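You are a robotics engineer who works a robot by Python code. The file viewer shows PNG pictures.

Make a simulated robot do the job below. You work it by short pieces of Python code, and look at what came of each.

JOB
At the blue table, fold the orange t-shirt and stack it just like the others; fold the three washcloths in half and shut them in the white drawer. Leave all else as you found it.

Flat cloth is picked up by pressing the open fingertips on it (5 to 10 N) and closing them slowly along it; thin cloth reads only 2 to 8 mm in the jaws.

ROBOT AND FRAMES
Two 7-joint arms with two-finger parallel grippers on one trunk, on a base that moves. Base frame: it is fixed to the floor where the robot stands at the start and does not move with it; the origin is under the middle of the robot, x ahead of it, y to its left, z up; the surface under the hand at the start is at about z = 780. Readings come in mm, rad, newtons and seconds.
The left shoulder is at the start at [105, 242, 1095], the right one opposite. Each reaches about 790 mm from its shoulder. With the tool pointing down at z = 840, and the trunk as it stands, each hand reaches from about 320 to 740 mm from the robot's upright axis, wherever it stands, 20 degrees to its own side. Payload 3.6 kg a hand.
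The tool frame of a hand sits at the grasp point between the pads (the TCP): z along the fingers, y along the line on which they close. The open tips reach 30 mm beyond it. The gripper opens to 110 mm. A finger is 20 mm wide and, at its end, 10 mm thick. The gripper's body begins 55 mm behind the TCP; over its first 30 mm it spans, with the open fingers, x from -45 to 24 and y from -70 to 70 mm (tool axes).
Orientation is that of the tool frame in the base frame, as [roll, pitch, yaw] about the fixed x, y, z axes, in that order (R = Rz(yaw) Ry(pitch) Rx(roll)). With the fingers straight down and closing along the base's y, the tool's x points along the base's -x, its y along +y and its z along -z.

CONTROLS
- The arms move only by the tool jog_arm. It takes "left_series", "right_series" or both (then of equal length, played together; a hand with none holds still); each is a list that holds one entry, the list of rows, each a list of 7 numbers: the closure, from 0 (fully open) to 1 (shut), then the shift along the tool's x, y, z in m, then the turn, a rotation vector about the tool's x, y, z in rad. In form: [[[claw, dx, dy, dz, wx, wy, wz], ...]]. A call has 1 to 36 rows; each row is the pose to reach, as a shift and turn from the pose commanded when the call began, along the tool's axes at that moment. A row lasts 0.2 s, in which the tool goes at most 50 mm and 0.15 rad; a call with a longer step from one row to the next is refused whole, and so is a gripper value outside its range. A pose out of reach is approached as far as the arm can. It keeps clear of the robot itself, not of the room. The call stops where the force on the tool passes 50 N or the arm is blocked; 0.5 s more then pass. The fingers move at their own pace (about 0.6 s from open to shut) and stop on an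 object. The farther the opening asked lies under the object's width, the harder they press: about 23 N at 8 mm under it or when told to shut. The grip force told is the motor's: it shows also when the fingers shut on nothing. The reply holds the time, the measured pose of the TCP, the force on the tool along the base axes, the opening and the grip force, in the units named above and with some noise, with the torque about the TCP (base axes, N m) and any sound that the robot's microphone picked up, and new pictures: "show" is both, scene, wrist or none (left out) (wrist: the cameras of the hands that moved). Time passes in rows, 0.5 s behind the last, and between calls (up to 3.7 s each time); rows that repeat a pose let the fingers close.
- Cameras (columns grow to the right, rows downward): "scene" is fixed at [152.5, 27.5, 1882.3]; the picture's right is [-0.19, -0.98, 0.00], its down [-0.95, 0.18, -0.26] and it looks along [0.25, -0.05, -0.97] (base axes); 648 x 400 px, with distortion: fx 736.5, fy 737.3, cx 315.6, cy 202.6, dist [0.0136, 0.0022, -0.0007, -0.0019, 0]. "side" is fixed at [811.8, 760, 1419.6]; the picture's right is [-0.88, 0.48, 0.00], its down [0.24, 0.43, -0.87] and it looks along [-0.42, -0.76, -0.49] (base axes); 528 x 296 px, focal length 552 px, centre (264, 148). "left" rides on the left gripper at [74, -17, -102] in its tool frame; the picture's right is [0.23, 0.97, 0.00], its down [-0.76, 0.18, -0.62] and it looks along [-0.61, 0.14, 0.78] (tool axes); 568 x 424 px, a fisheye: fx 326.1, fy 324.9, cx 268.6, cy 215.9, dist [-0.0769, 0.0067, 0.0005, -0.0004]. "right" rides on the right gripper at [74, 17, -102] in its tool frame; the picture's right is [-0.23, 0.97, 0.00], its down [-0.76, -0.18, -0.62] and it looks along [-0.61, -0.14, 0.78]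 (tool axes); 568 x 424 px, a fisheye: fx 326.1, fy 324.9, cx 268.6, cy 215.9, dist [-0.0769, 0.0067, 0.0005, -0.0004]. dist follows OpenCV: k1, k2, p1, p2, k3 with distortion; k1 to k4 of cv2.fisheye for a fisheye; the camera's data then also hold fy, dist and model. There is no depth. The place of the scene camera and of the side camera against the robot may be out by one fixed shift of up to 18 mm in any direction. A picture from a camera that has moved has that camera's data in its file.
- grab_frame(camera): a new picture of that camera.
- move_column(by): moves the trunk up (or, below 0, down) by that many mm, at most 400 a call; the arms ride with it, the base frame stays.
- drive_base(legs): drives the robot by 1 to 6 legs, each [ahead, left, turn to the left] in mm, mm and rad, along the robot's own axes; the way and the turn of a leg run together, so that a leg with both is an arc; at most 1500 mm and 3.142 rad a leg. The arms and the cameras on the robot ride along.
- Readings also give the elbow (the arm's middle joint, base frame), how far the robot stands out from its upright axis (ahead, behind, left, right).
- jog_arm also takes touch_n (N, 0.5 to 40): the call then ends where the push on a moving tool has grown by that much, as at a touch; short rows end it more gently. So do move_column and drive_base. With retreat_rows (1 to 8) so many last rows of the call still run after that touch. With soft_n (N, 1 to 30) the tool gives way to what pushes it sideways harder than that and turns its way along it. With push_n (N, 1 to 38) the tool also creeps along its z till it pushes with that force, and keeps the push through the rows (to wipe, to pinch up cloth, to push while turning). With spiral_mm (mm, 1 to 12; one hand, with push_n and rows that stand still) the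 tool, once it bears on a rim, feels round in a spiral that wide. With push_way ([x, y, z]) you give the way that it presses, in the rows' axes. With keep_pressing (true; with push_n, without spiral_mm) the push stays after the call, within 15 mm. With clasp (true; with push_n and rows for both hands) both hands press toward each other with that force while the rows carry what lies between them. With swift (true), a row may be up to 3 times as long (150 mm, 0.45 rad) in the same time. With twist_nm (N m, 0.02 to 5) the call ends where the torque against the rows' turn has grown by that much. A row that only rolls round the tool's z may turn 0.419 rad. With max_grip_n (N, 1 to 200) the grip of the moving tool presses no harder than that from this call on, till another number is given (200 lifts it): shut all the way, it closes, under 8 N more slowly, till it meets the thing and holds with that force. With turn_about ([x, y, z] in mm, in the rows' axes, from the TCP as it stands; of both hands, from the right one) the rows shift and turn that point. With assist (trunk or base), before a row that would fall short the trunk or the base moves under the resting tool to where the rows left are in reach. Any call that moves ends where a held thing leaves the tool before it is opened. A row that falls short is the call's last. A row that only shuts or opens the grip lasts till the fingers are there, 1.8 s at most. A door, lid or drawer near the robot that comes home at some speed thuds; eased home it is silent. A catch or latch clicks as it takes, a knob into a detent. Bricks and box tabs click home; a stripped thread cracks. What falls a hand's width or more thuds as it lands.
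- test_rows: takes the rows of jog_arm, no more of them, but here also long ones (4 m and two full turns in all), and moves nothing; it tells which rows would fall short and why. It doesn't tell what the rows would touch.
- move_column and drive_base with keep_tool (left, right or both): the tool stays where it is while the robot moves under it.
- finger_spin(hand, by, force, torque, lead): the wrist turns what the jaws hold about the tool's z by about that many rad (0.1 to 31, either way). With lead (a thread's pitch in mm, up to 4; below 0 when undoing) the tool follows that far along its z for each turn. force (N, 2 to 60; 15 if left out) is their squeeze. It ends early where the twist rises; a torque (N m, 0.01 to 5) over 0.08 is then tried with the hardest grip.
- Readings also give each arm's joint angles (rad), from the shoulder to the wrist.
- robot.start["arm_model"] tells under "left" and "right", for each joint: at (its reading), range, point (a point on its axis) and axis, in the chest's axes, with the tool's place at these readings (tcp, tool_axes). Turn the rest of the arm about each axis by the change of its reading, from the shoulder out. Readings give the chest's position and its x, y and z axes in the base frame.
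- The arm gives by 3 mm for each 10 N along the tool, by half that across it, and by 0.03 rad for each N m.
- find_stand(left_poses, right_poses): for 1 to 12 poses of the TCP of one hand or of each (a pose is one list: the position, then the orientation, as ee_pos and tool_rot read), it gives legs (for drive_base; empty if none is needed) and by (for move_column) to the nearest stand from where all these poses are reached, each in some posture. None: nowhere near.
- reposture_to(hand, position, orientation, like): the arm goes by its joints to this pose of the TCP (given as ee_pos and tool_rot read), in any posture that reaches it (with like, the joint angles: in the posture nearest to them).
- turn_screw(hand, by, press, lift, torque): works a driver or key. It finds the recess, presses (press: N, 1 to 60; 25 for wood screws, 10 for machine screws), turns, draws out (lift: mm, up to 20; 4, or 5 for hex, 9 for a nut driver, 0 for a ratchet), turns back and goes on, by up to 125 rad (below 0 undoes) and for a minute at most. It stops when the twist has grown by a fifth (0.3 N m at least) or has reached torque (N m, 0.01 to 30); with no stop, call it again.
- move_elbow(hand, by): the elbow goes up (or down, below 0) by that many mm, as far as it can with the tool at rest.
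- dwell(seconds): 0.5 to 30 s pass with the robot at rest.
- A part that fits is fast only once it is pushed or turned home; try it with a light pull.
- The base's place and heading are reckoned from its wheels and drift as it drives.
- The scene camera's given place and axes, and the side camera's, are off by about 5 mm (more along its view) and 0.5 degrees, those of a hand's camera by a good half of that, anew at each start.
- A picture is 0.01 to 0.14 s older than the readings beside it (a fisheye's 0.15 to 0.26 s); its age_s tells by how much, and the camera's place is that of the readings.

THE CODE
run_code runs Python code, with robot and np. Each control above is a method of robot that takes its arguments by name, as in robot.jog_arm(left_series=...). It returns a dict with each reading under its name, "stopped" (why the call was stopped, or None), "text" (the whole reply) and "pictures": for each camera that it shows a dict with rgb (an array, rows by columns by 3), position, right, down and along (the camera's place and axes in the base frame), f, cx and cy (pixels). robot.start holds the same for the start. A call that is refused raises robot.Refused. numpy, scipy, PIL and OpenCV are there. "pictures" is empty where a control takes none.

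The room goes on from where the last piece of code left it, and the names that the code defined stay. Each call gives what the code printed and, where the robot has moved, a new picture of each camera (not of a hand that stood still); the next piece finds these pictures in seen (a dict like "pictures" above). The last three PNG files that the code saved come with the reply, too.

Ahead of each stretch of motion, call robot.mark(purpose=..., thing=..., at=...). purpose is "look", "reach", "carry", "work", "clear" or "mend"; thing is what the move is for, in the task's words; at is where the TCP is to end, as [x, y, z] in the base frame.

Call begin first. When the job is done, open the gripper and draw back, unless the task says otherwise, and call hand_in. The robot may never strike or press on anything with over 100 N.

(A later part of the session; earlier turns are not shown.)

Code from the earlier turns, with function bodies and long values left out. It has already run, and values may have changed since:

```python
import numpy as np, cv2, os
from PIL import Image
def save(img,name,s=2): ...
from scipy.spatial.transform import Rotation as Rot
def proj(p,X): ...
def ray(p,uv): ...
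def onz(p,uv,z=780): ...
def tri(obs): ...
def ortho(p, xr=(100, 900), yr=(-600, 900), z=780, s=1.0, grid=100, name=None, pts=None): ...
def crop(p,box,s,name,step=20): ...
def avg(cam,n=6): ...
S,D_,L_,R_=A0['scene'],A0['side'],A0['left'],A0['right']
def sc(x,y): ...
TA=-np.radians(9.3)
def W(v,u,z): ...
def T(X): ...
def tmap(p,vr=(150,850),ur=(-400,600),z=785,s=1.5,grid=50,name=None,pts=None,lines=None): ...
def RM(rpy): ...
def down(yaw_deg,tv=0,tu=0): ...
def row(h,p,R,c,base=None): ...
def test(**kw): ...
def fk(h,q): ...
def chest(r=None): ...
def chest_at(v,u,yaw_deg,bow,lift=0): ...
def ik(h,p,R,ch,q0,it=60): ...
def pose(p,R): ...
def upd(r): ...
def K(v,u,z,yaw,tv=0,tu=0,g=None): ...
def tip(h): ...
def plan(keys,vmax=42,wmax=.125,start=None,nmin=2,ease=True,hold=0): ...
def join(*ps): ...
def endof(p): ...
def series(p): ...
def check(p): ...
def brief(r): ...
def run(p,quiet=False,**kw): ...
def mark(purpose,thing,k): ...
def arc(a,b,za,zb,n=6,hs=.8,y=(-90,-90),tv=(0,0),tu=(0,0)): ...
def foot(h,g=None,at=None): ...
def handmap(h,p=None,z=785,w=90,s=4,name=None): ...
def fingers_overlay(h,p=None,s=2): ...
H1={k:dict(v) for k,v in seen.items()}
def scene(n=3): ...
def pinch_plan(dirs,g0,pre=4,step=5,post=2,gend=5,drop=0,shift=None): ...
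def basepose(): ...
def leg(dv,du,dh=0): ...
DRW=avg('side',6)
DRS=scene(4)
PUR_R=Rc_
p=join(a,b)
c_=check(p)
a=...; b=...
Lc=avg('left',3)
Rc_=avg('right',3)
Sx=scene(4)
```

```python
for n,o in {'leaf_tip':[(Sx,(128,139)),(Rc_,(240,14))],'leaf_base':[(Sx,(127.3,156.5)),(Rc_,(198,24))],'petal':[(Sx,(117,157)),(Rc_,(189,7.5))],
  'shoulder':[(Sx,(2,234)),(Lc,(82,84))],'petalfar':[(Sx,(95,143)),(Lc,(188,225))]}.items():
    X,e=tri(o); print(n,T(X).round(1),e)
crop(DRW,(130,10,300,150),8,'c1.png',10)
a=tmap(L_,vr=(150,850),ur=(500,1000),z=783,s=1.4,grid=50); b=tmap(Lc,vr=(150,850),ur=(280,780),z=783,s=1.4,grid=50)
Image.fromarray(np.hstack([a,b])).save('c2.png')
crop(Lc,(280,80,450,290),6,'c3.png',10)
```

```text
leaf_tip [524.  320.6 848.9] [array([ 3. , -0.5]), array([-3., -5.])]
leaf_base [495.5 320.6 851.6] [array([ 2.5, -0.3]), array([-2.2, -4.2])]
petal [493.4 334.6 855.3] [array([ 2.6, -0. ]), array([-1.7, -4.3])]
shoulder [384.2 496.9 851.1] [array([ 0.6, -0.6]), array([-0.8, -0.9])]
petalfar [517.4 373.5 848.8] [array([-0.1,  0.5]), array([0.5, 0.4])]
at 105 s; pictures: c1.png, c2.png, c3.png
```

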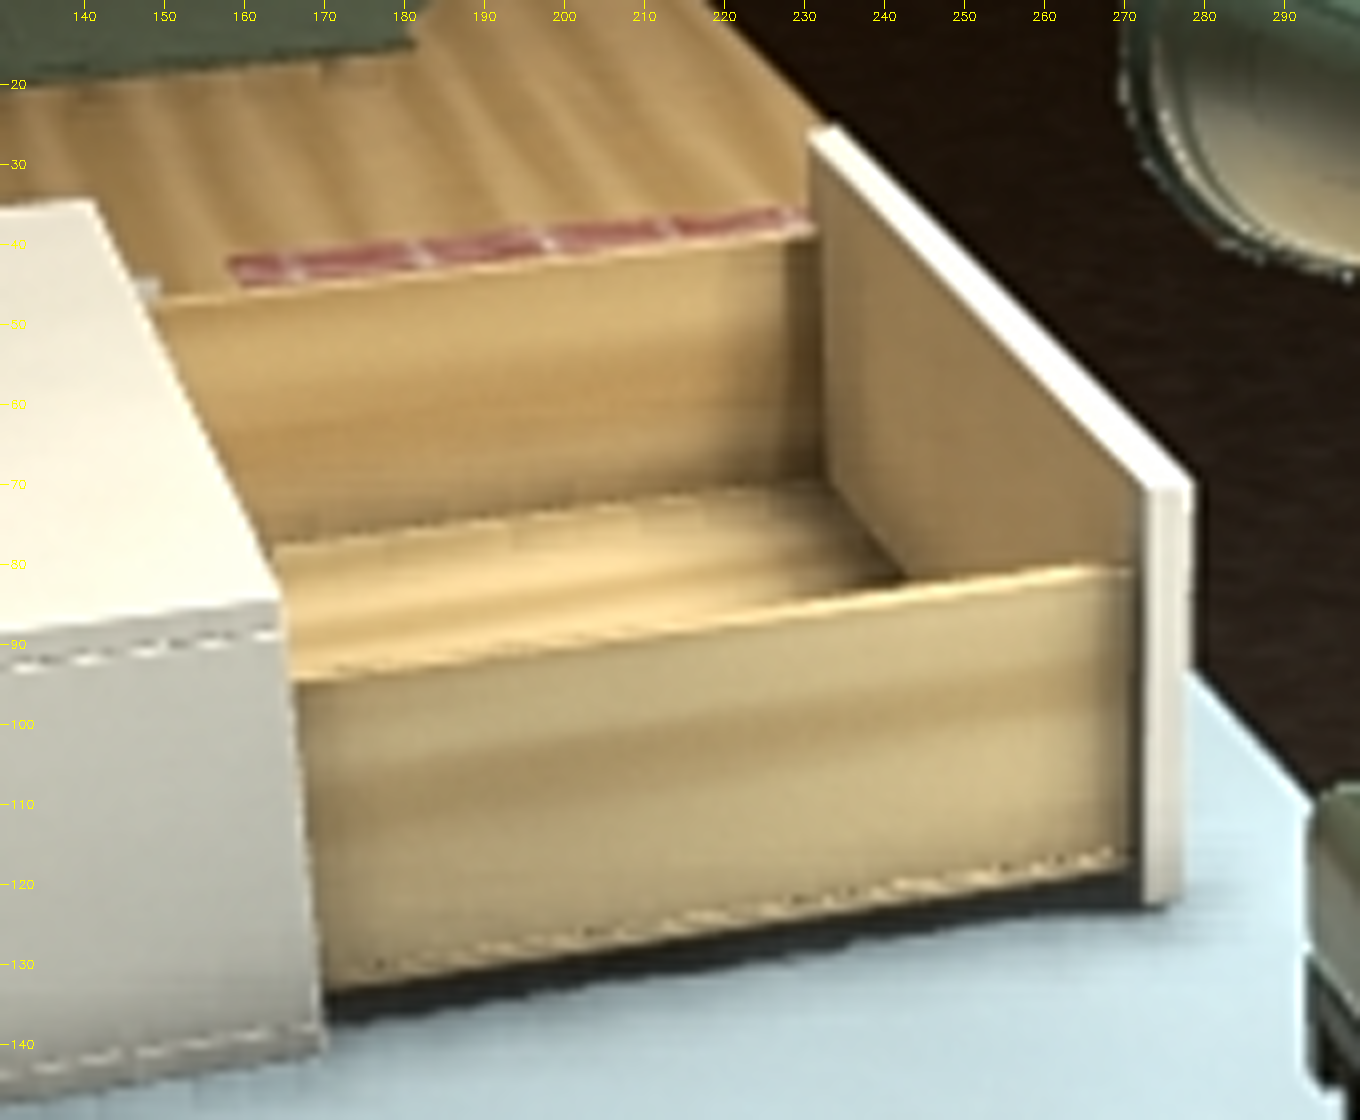

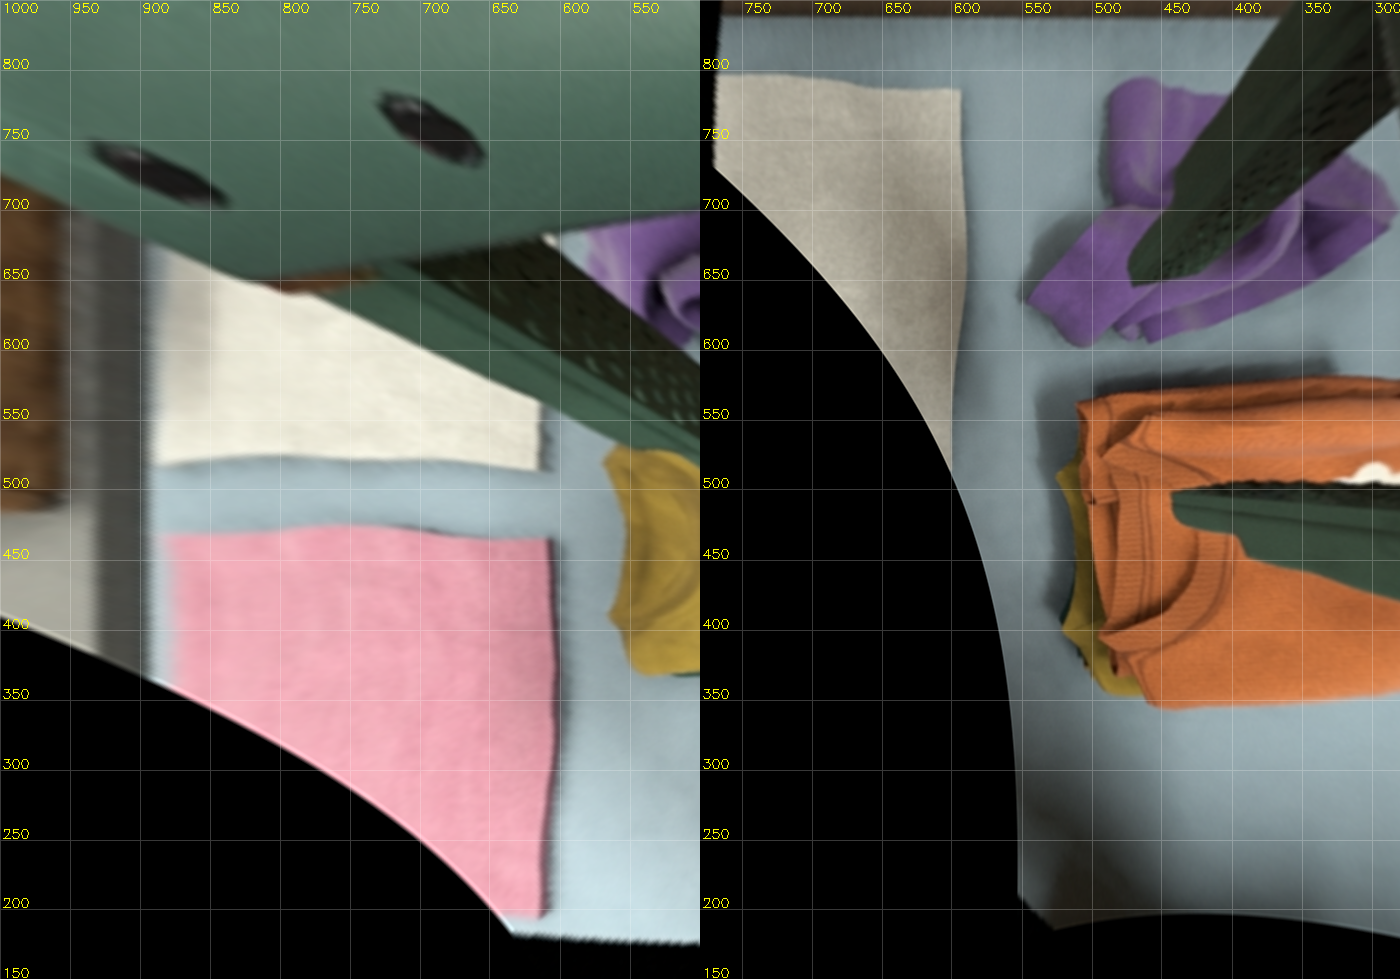

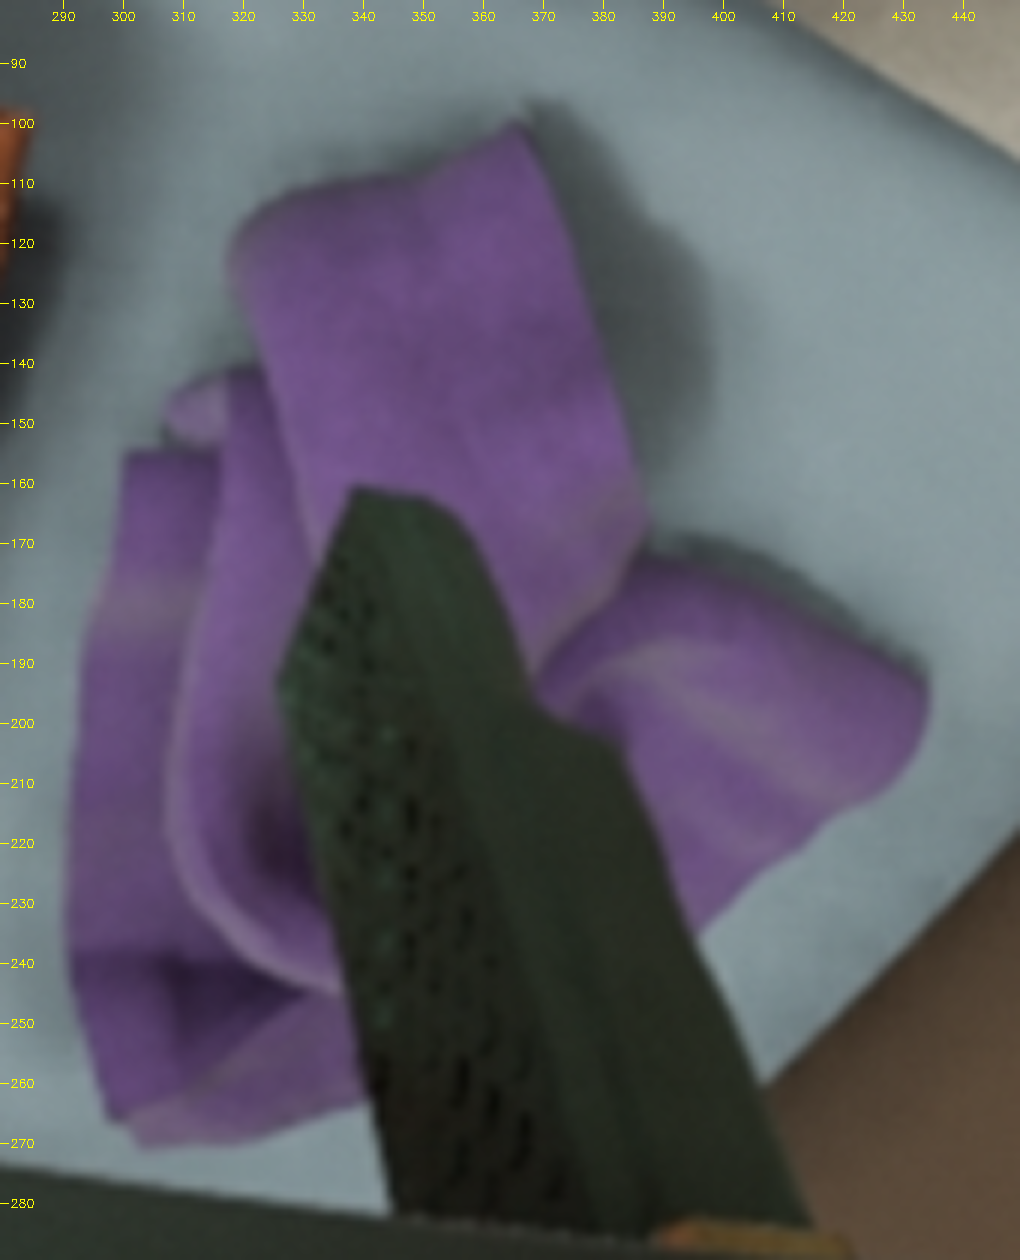

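```python
crop(DRS,(510,80,648,340),5,'c1.png',10)
for n,o in {'panel_in':[(DRS,(583.5,302.5)),(DRW,(272,71))],'panel_out':[(DRS,(585,313.5)),(DRW,(278.5,70))],'cab_top':[(DRS,(558.5,112.5)),(DRW,(164.5,84))],
 'cab_bot':[(DRS,(533,146)),(DRW,(170,141))],'wall_top':[(DRS,(586,302)),(DRW,(271,81))],'panel_bot':[(DRS,(551,322)),(DRW,(277,122.5))]}.items():
    X,e=tri(o); print(n,T(X).round(1),e)
for n,uv,zs in [('panel_far_in',(230.5,26.5),(925,930)),('cab_far',(141,34.5),(930,935)),('rwall_top',(231,39),(893,898)),('rwall_top2',(149,47.5),(893,898)),('floor',(232.5,69.5),(800,805)),('floor2',(163.5,78),(800,805)),('lwall_top',(166,94.5),(893,898)),('lwall_top2',(271,80.5),(893,898))]:
    print(n,[T(onz(DRW,uv,z)[0]).round() for z in zs])
```

```text
panel_in [ 251.4 -289.4  931.5] [array([-1.3,  2.9]), array([-1.7, -0.5])]
panel_out [ 236.2 -288.6  932.7] [array([-1.7,  3.7]), array([-2.1, -0.6])]
cab_top [ 510.7 -284.4  936.4] [array([-1. ,  2.8]), array([-1.7, -0.7])]
cab_bot [ 511.7 -291.2  787.6] [array([-1.5,  3.8]), array([-2.5, -1. ])]
wall_top [ 252.5 -301.9  902. ] [array([-2.3,  5. ]), array([-2.9, -0.9])]
panel_bot [ 238.8 -288.7  791.9] [array([-1.7,  3.5]), array([-2.2, -0.6])]
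panel_far_in [array([ 236., -681.,  925.]), array([ 241., -665.,  930.])]
cab_far [array([ 503., -676.,  930.]), array([ 504., -661.,  935.])]
rwall_top [array([ 242., -661.,  893.]), array([ 246., -647.,  898.])]
rwall_top2 [array([ 485., -666.,  893.]), array([ 487., -651.,  898.])]
floor [array([ 243., -651.,  800.]), array([ 246., -639.,  805.])]
floor2 [array([ 454., -653.,  800.]), array([ 456., -640.,  805.])]
lwall_top [array([ 501., -319.,  893.]), array([ 503., -308.,  898.])]
lwall_top2 [array([ 239., -318.,  893.]), array([ 243., -307.,  898.])]
at 105 s; pictures: c1.png
```

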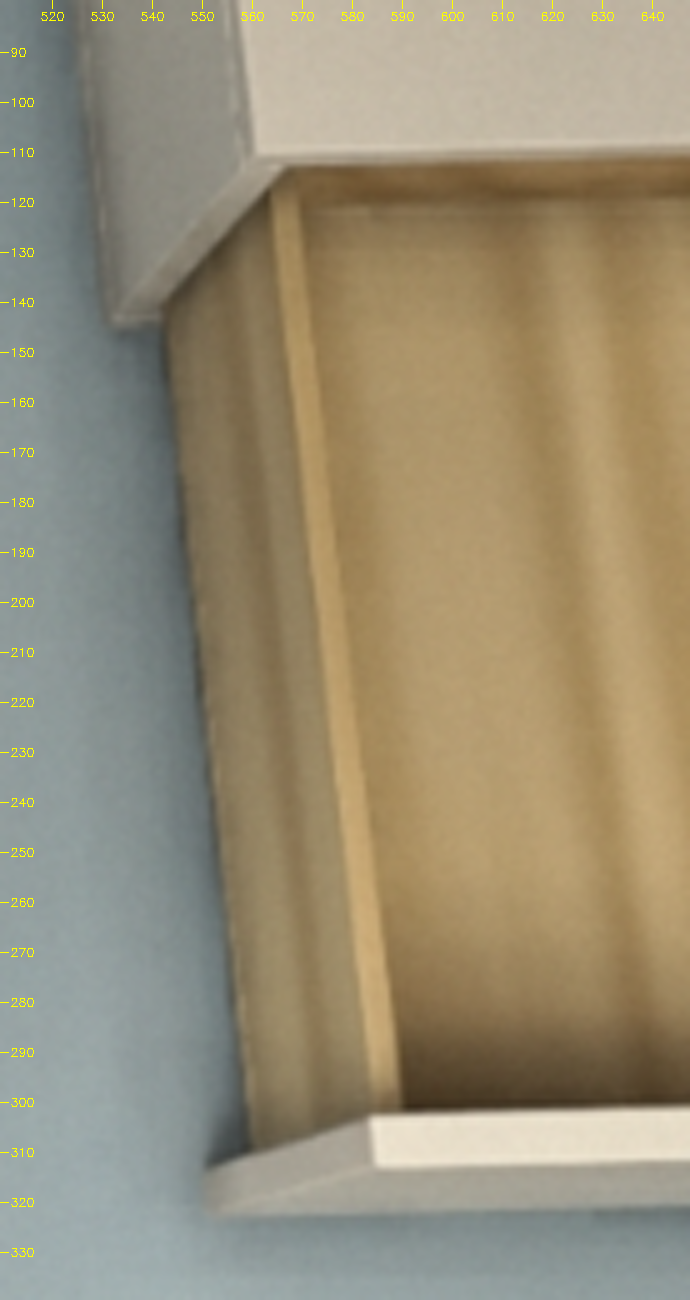

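```python
def bright(im,g=.55): return (255*(np.asarray(im)/255.)**g).astype(np.uint8)
crop(bright(DRS['rgb']),(540,300,648,400),7,'c1.png',10)
a=cv2.resize(bright(PUR_R['rgb'])[0:330,0:220],None,fx=3,fy=3,interpolation=cv2.INTER_CUBIC)
b=cv2.resize(bright(H1['left']['rgb'])[0:330,0:220],None,fx=3,fy=3,interpolation=cv2.INTER_CUBIC)
Image.fromarray(np.hstack([a,b])).save('c2.png')
print(os.listdir('pics')[-12:])
crop(bright(L_['rgb']),(420,150,568,424),5,'c3.png',10)
```

```text
['160_side.png', '252_left.png', '000_right.json', '194_right.png', '219_side.json', '043_scene.png', '000_side.png', '102_side.png', '182_side.png', '201_right.json', '120_left.json', '092_scene.json']
at 105 s; pictures: c1.png, c2.png, c3.png
```

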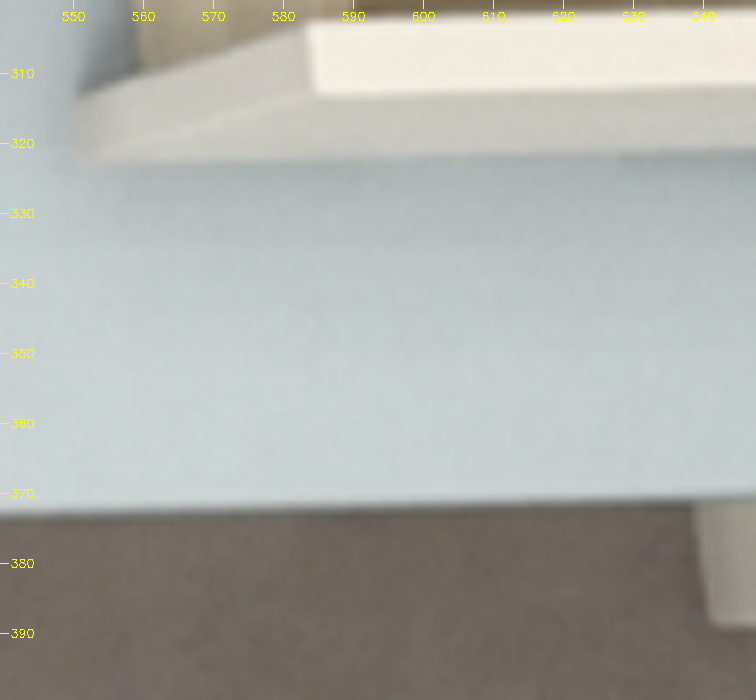

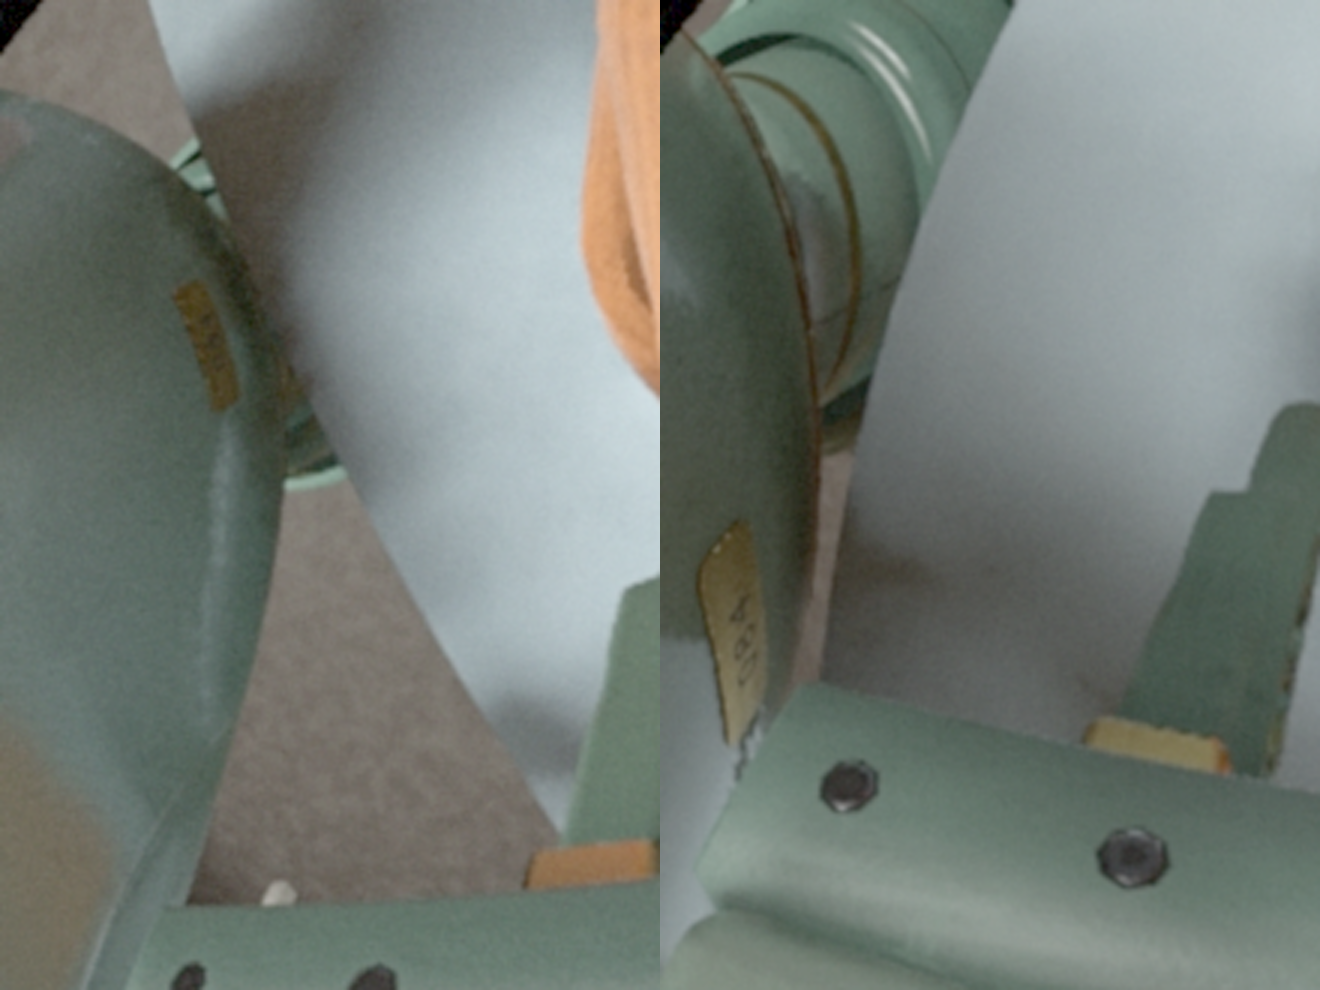

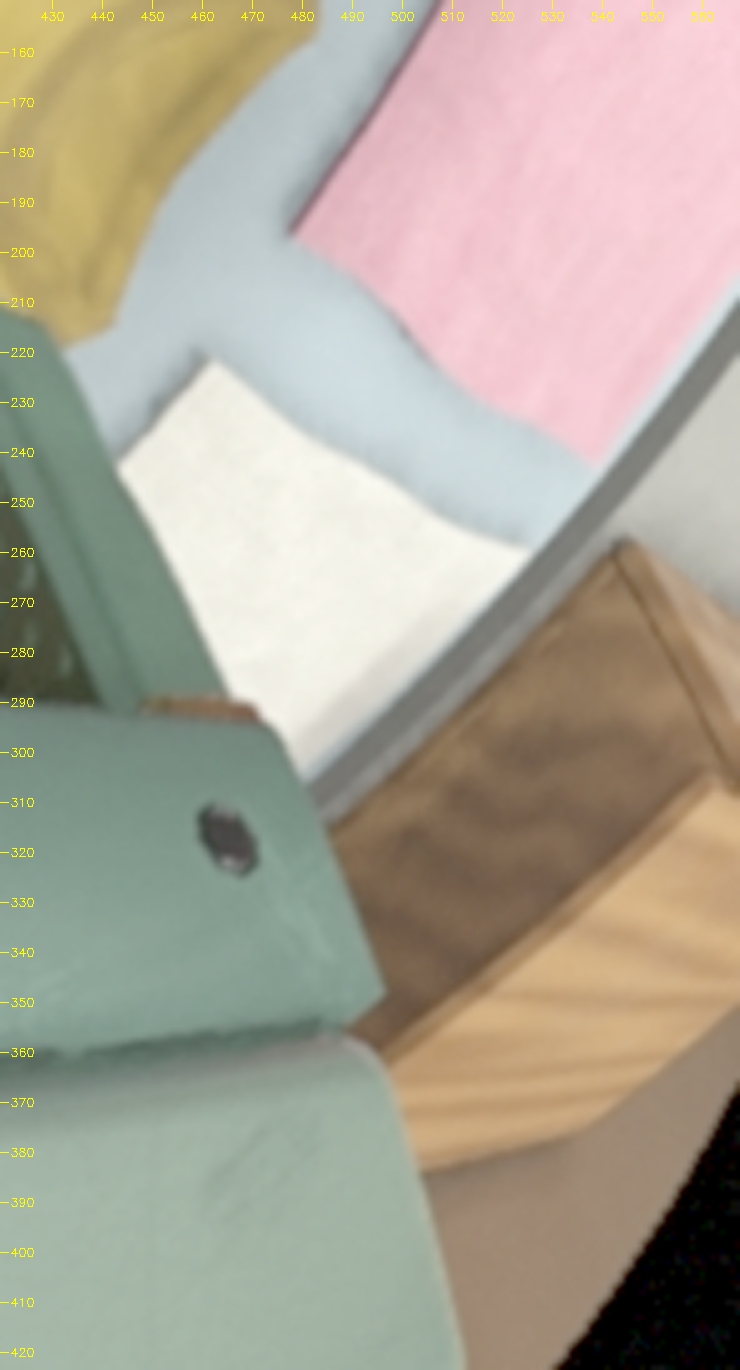

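```python
def goto(v,u,rel_deg,**kw):
    v0,u0,h0=basepose(); dh=TA+np.radians(rel_deg)-h0
    l=leg(v-v0,u-u0,dh)
    r=upd(robot.drive_base(legs=[l],**kw)); b=basepose()
    print('leg',np.round(l,3),'stopped',r['stopped'],'t',r['time'],'base',np.round(b[:2],1),round(np.degrees(b[2]-TA),1),'tips',tip('left').round(),tip('right').round())
    return r
mark('reach','pink washcloth',K(332,845,880,-90))
r=goto(-40,540,8)
p=plan({'left':[K(380,830,915,-85,0,0,g=44),K(332,845,870,-90)],'right':[K(400,590,925,-85,0,3,g=44),K(332,632,870,-90)]})
c_=check(p); print(c_)
if 'every row' in c_: r=run(p)
```

```text
leg [-37.278  86.505   0.268] stopped None t 106.9 base [-39.9 539. ] 8.4 tips [457. 767. 950.] [522. 463. 929.]
8 rows: every row is in reach
t=109.0 stopped=None
 left: tip=[332.5 844.7 869.7] gap=44.1 grip=0.1 F=[0.2, 0.0, -0.1] q=[ 1.54  1.08 -1.28  2.27  2.21 -2.09  0.16]
 right: tip=[332.5 631.6 869.7] gap=43.6 grip=0.1 F=[0.4, -0.1, 0.2] q=[ 1.84  0.1  -1.61  1.91 -2.14  1.85 -0.21] 
 left joints allow a turn about the tool's z of: [3.665, -2.967] | right joints allow a turn about the tool's z of: [3.665, -2.793]
at 109 s; pictures: scene, right, left, side
```

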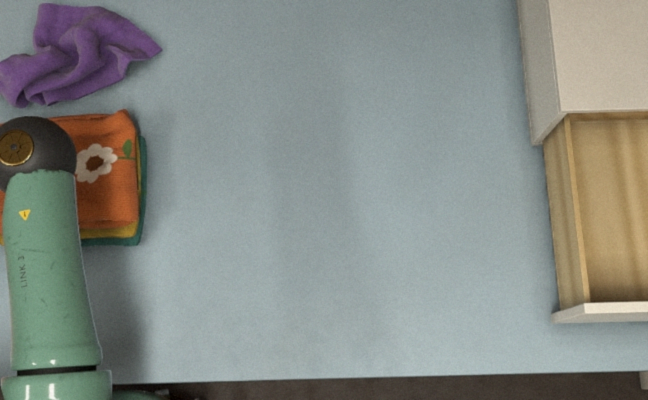

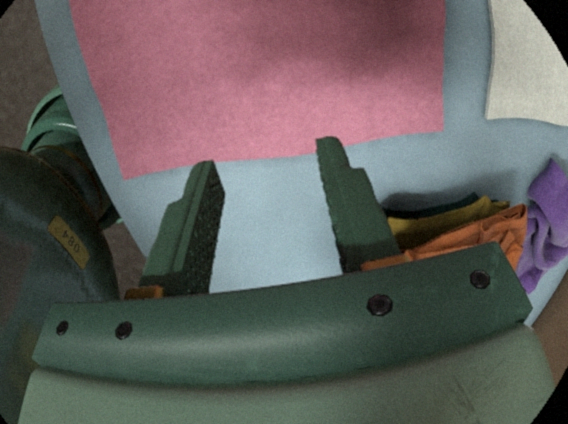

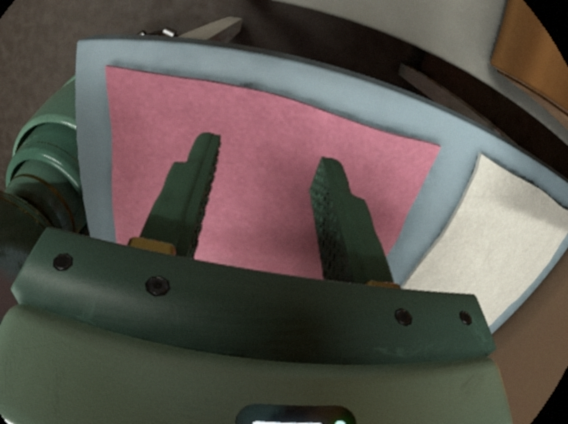

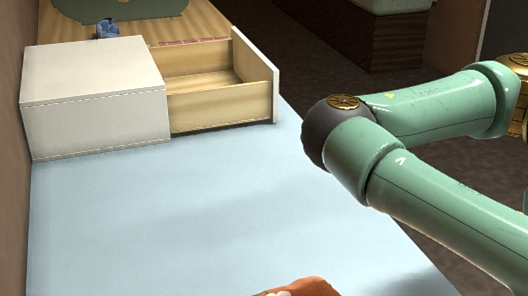

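```python
Lc=avg('left',3); Rc_=avg('right',3); PK_L,PK_R=Lc,Rc_
def corner(p,uv,z):
    g=cv2.cvtColor(p['rgb'],cv2.COLOR_RGB2GRAY); return T(onz(p,uv,z)[0]).round(1)
print('L near',corner(Lc,(107,65),785),'L far',corner(Lc,(439.5,146),785),'R near',corner(Rc_,(121.5,179.5),781),'R far',corner(Rc_,(444.5,130),781))
print('white: L near',corner(Lc,(480.5,154),785),'R near',corner(Rc_,(486,119),781))
a=tmap(Lc,vr=(150,830),ur=(720,1000),z=785,s=1.7,grid=50); b=tmap(Rc_,vr=(150,830),ur=(480,760),z=781,s=1.7,grid=50)
Image.fromarray(np.hstack([a,b])).save('c1.png')
```

```text
L near [208.2 860.7 785. ] L far [475.7 852.6 785. ] R near [194.5 602.4 781. ] R far [471.3 588.4 781. ]
white: L near [524.3 860.8 785. ] R near [517.9 594.9 781. ]
at 109 s; pictures: c1.png
```

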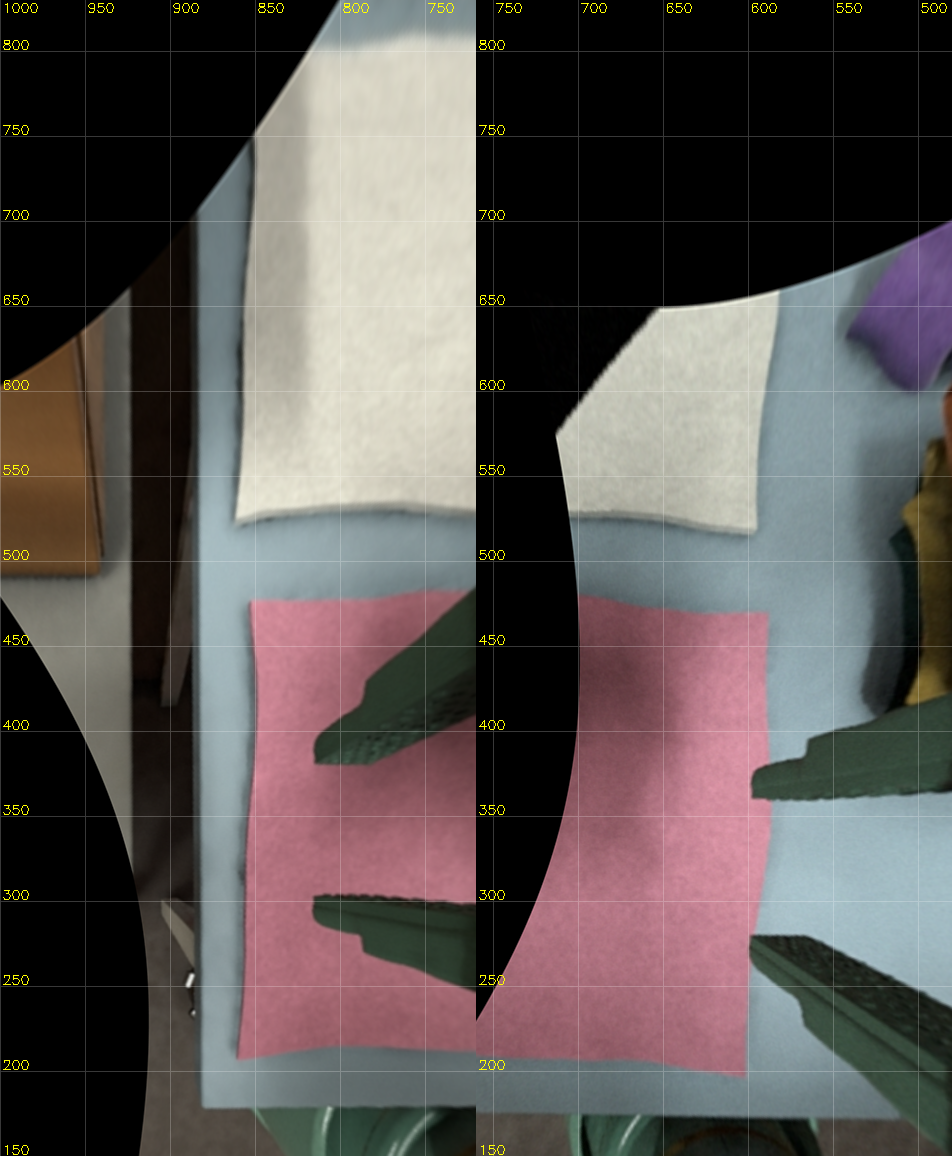

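```python
p=plan({'left':[K(343,827,825,-88),K(343,825,789,-88)],'right':[K(335,619,822,-88),K(335,617,785,-88)]},vmax=32)
mark('reach','pink washcloth',K(343,825,785,-88))
r=run(p,quiet=True)
mark('work','pink washcloth (pinch its middle line)',K(343,825,785,-88))
r=run(pinch_plan({'left':(0,0),'right':(0,0)},44,pre=4,gend=6,step=6),push_n=7)
```

```text
t=118.0 stopped=None
 left: tip=[342.4 824.6 785.9] gap=4.8 grip=14.3 F=[-0.5, -0.8, 6.1] q=[ 1.32  0.99 -1.31  2.19  1.9  -1.94  0.12]
 right: tip=[334.8 617.2 780.2] gap=8.2 grip=4.0 F=[0.1, -0.5, 8.0] q=[ 1.67  0.14 -1.75  1.9  -2.29  1.72 -0.21] 
 left joints allow a turn about the tool's z of: [3.491, -2.967] | right joints allow a turn about the tool's z of: [3.491, -2.967]
at 118 s; pictures: scene, right, left, side
```

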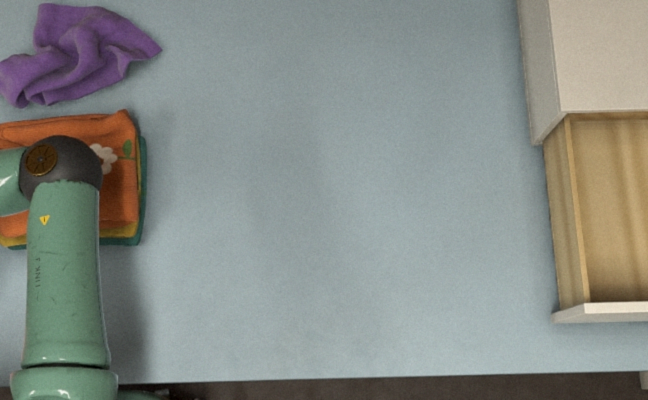

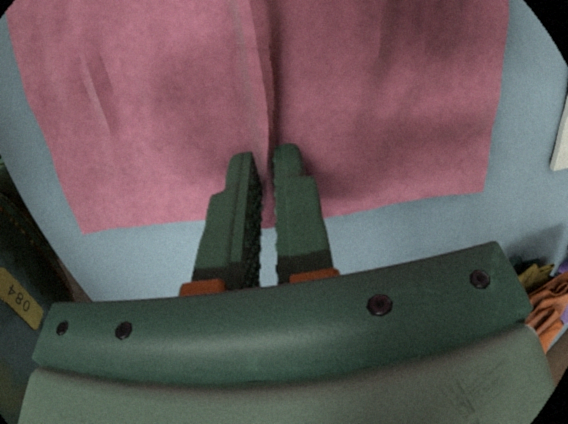

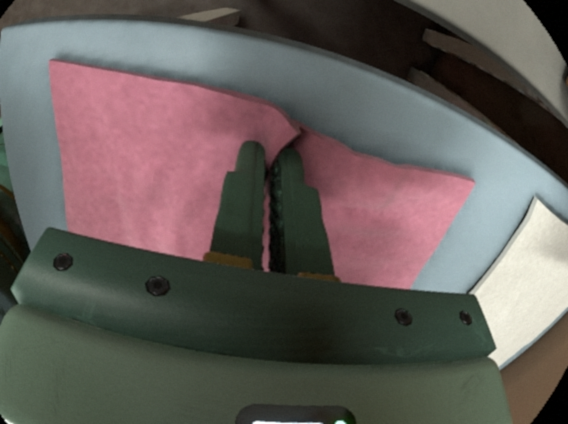

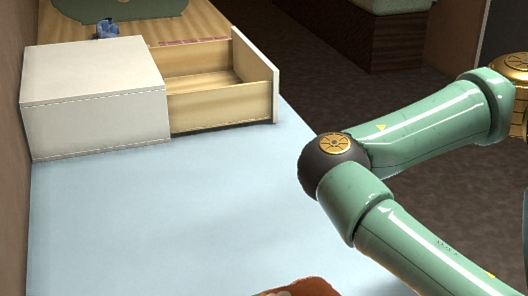

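```python
def rel(key,fv,fu,frel):
    """pose that the hand must have now so that it is at `key` once the base stands at (fv,fu,frel)"""
    v0,u0,h0=basepose(); Rz=Rot.from_euler('z',h0-(TA+np.radians(frel))).as_matrix()
    return (W(v0,u0,0)+Rz@(key[0]-W(fv,fu,0)),Rz@key[1],key[2])
DST=(-100,-420,0)
kl=rel(K(305,-372,1070,-90),*DST); kr=rel(K(305,-580,1066,-90),*DST)
print(T(kl[0]),T(kr[0]))
p=plan({'left':[K(345,825,880,-88),K(352,815,1000,-86),kl],'right':[K(336,617,876,-88),K(336,607,996,-86),kr]},vmax=38)
c_=check(p); print(c_)
if 'every row' in c_:
    mark('work','pink washcloth (lift into a half fold)',kl)
    r=run(p)
```

```text
[ 353.7561188   645.46667011 1070.        ] [ 384.08129545  439.68916001 1066.        ]
12 rows: every row is in reach
t=120.9 stopped=None
 left: tip=[ 353.9  643.3 1066.1] gap=4.6 grip=14.2 F=[0.0, 0.1, -0.5] q=[ 2.25  0.38 -1.42  1.87  2.81 -2.16  0.74]
 right: tip=[ 384.9  440.2 1064.4] gap=4.6 grip=23.1 F=[0.2, 0.7, 0.1] q=[ 2.29  0.72 -1.48  2.03 -1.83  2.21 -0.98] 
 left joints allow a turn about the tool's z of: [3.84, -2.793] | right joints allow a turn about the tool's z of: [4.189, -1.92]
at 121 s; pictures: scene, right, left, side
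```

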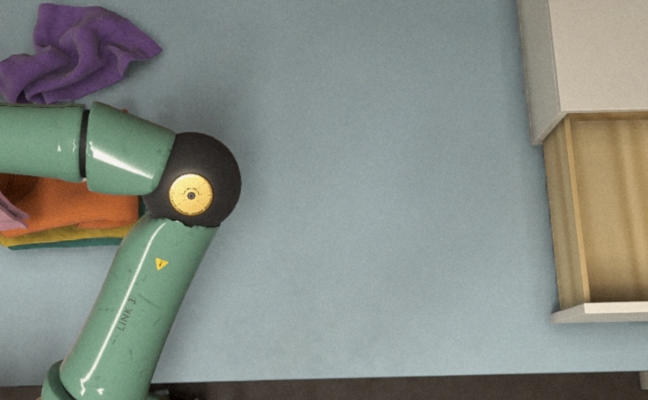

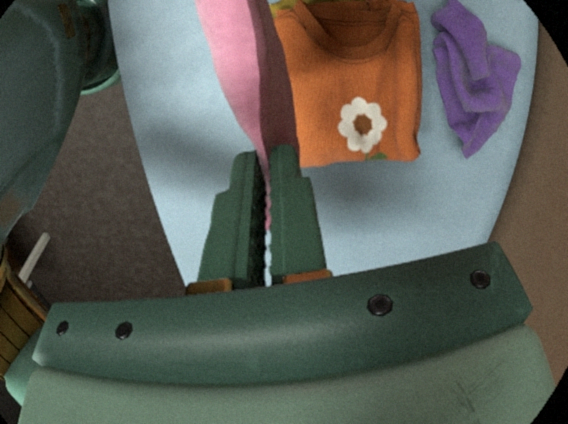

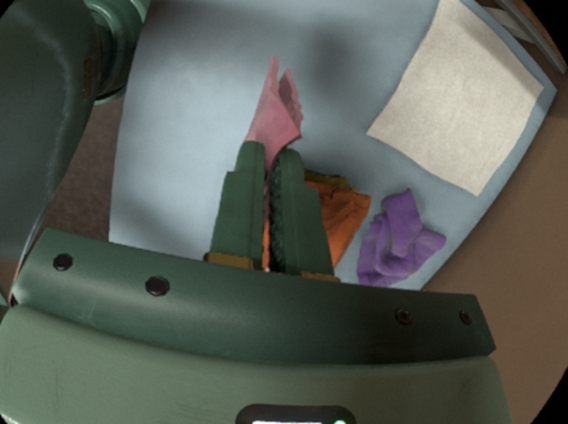

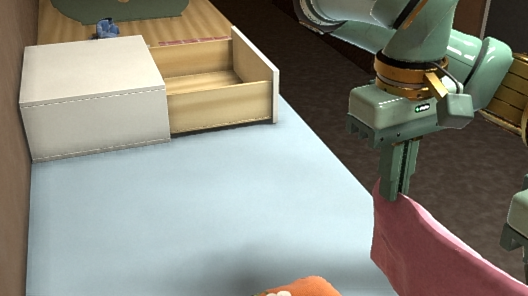

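```python
Rc_=avg('right',3); Lc=avg('left',3); ST_R,ST_L=Rc_,Lc
crop(bright(Rc_['rgb']),(0,180,200,424),5,'c1.png',10)
for n,uv in dict(stick1=(46,236),stick2=(24,281),basket1=(8,262),basket2=(48,322),basket3=(30,300),baseedge=(116,85),baseedge2=(98,93)).items():
    print(n,[T(onz(Rc_,uv,z)[0]).round() for z in (0,100,300)])
X,e=tri([(Rc_,(46,236)),(PUR_R,(94,295))]); print(T(X).round(),e)
tmap(Rc_,vr=(330,830),ur=(260,580),z=845,s=2.4,grid=20,name='c2.png')
```

```text
stick1 [array([-1122.,  -489.,     0.]), array([-995., -405.,  100.]), array([-742., -237.,  300.])]
stick2 [array([-1788.,  -970.,     0.]), array([-1606.,  -845.,   100.]), array([-1241.,  -597.,   300.])]
basket1 [array([-1831.,  -745.,     0.]), array([-1645.,  -640.,   100.]), array([-1274.,  -429.,   300.])]
basket2 [array([-1954., -1591.,     0.]), array([-1758., -1415.,   100.]), array([-1366., -1063.,   300.])]
basket3 [array([-1940., -1243.,     0.]), array([-1746., -1096.,   100.]), array([-1356.,  -802.,   300.])]
baseedge [array([-257.,  294.,    0.]), array([-203.,  312.,  100.]), array([-95., 349., 300.])]
baseedge2 [array([-355.,  281.,    0.]), array([-292.,  300.,  100.]), array([-168.,  340.,  300.])]
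[-906. -344.  161.] [array([ 0.6, -1.4]), array([-0.4,  1.4])]
at 122 s; pictures: c1.png, c2.png
```

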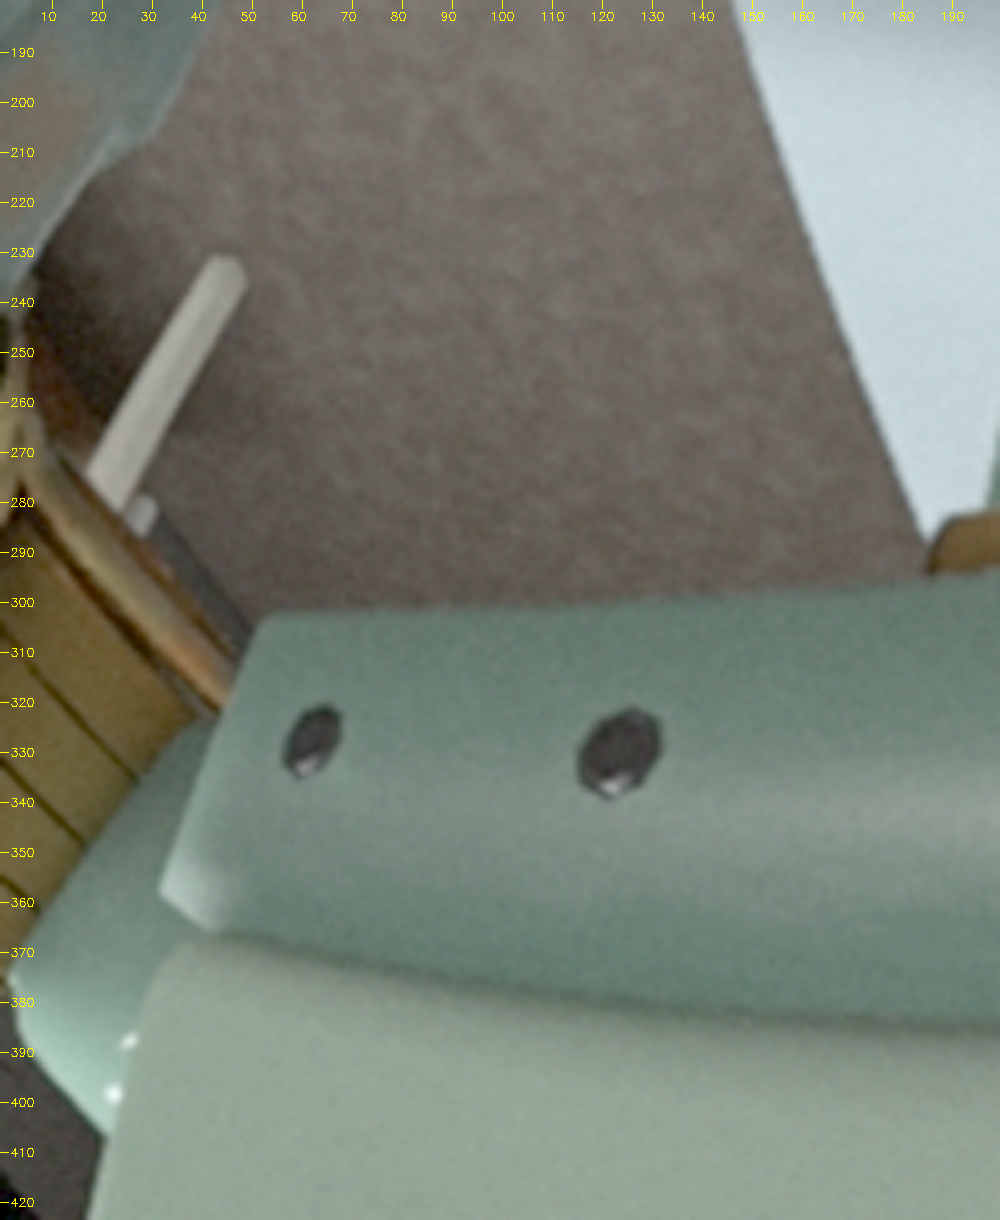

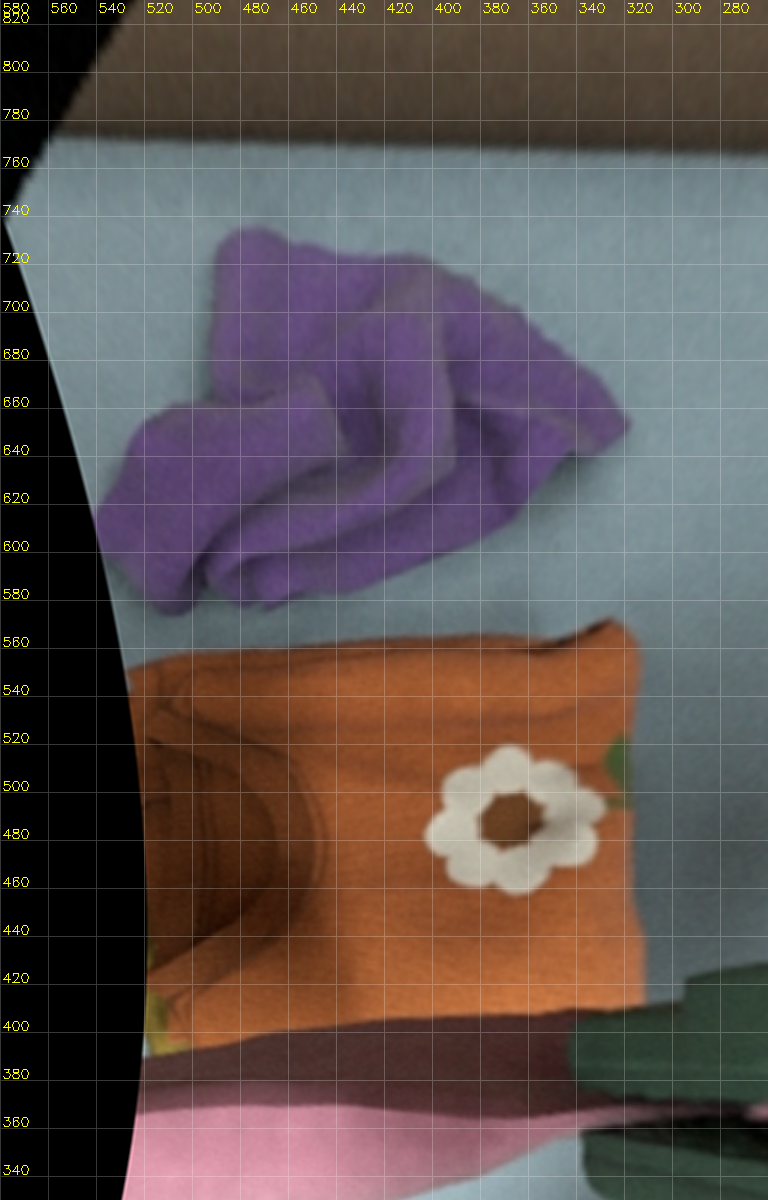

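```python
mark('carry','pink washcloth',K(305,-372,1070,-90))
r=goto(*DST); brief(r)
```

```text
leg [-1.30003e+02 -9.52076e+02 -1.46000e-01] stopped None t 127.7 base [-109.  -421.8] -1.5 tips [ 299. -380. 1066.] [ 294. -586. 1064.]
t=127.7 stopped=None
 left: tip=[ 298.8 -379.6 1065.9] gap=4.6 grip=13.2 F=[-0.1, 0.1, 0.0] q=[ 2.25  0.38 -1.42  1.87  2.81 -2.16  0.74]
 right: tip=[ 294.5 -586.  1064. ] gap=4.6 grip=22.7 F=[0.3, 0.4, 0.3] q=[ 2.29  0.72 -1.48  2.03 -1.83  2.21 -0.98]
at 128 s; pictures: scene, right, left, side
```

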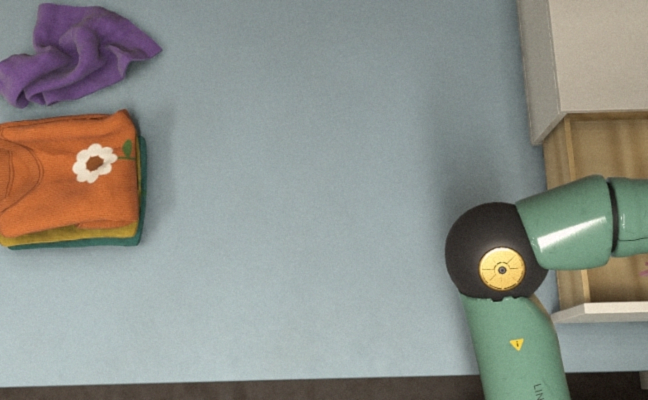

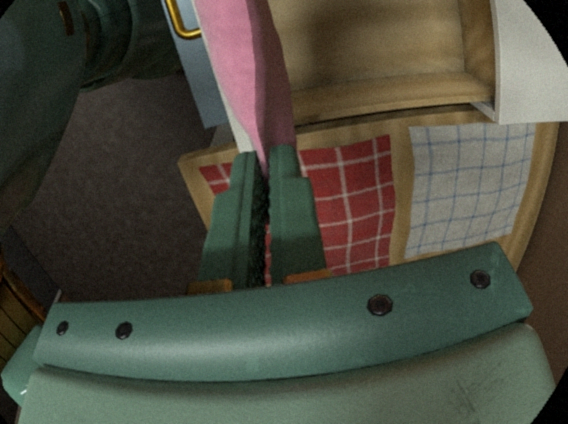

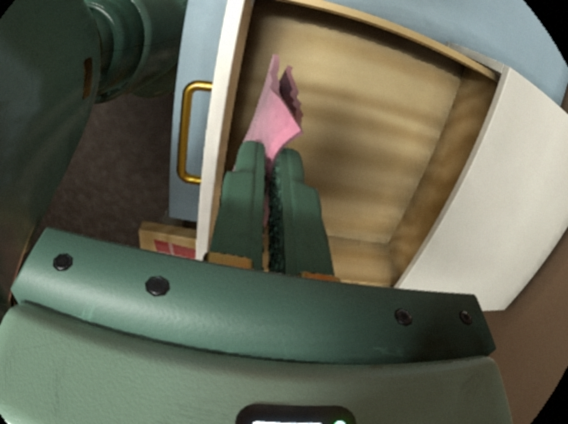

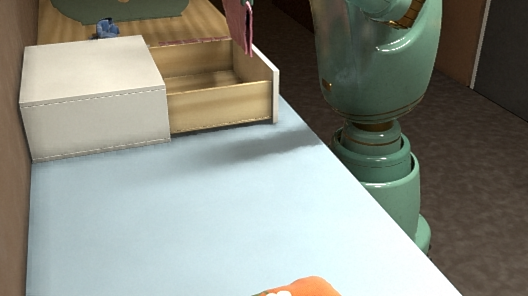

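```python
Rc_=avg('right',3); Lc=avg('left',3); Dc=avg('side',4); DR_L,DR_R=Lc,Rc_
a=tmap(Lc,vr=(150,600),ur=(-700,-260),z=929,s=1.7,grid=20); b=tmap(Rc_,vr=(150,600),ur=(-700,-260),z=925,s=1.7,grid=20)
Image.fromarray(np.hstack([a,b])).save('c1.png')
a=tmap(Lc,vr=(150,600),ur=(-700,-260),z=803,s=1.7,grid=20); b=tmap(Rc_,vr=(150,600),ur=(-700,-260),z=799,s=1.7,grid=20)
Image.fromarray(np.hstack([a,b])).save('c2.png')
for n,o in {'cab_fr_top':[(Lc,(393,289)),(Rc_,(499,121.5))],'floor_br':[(Lc,(388,243)),(Rc_,(465,72))],'handle_r':[(Lc,(182,179)),(Rc_,(183,35))]}.items():
    X,e=tri(o); print(n,T(X).round(1),e)
crop(Lc,(230,40,330,160),8,'c3.png',10)
```

```text
cab_fr_top [ 592.6 -694.2  855.3] [array([-0.2, -0.1]), array([0.3, 0. ])]
floor_br [ 570.6 -639.   793.3] [array([-0.8, -0.3]), array([ 0.9, -0. ])]
handle_r [ 223.7 -519.3  879. ] [array([ 0.8, -0.1]), array([-0.8,  0.4])]
at 128 s; pictures: c1.png, c2.png, c3.png
```

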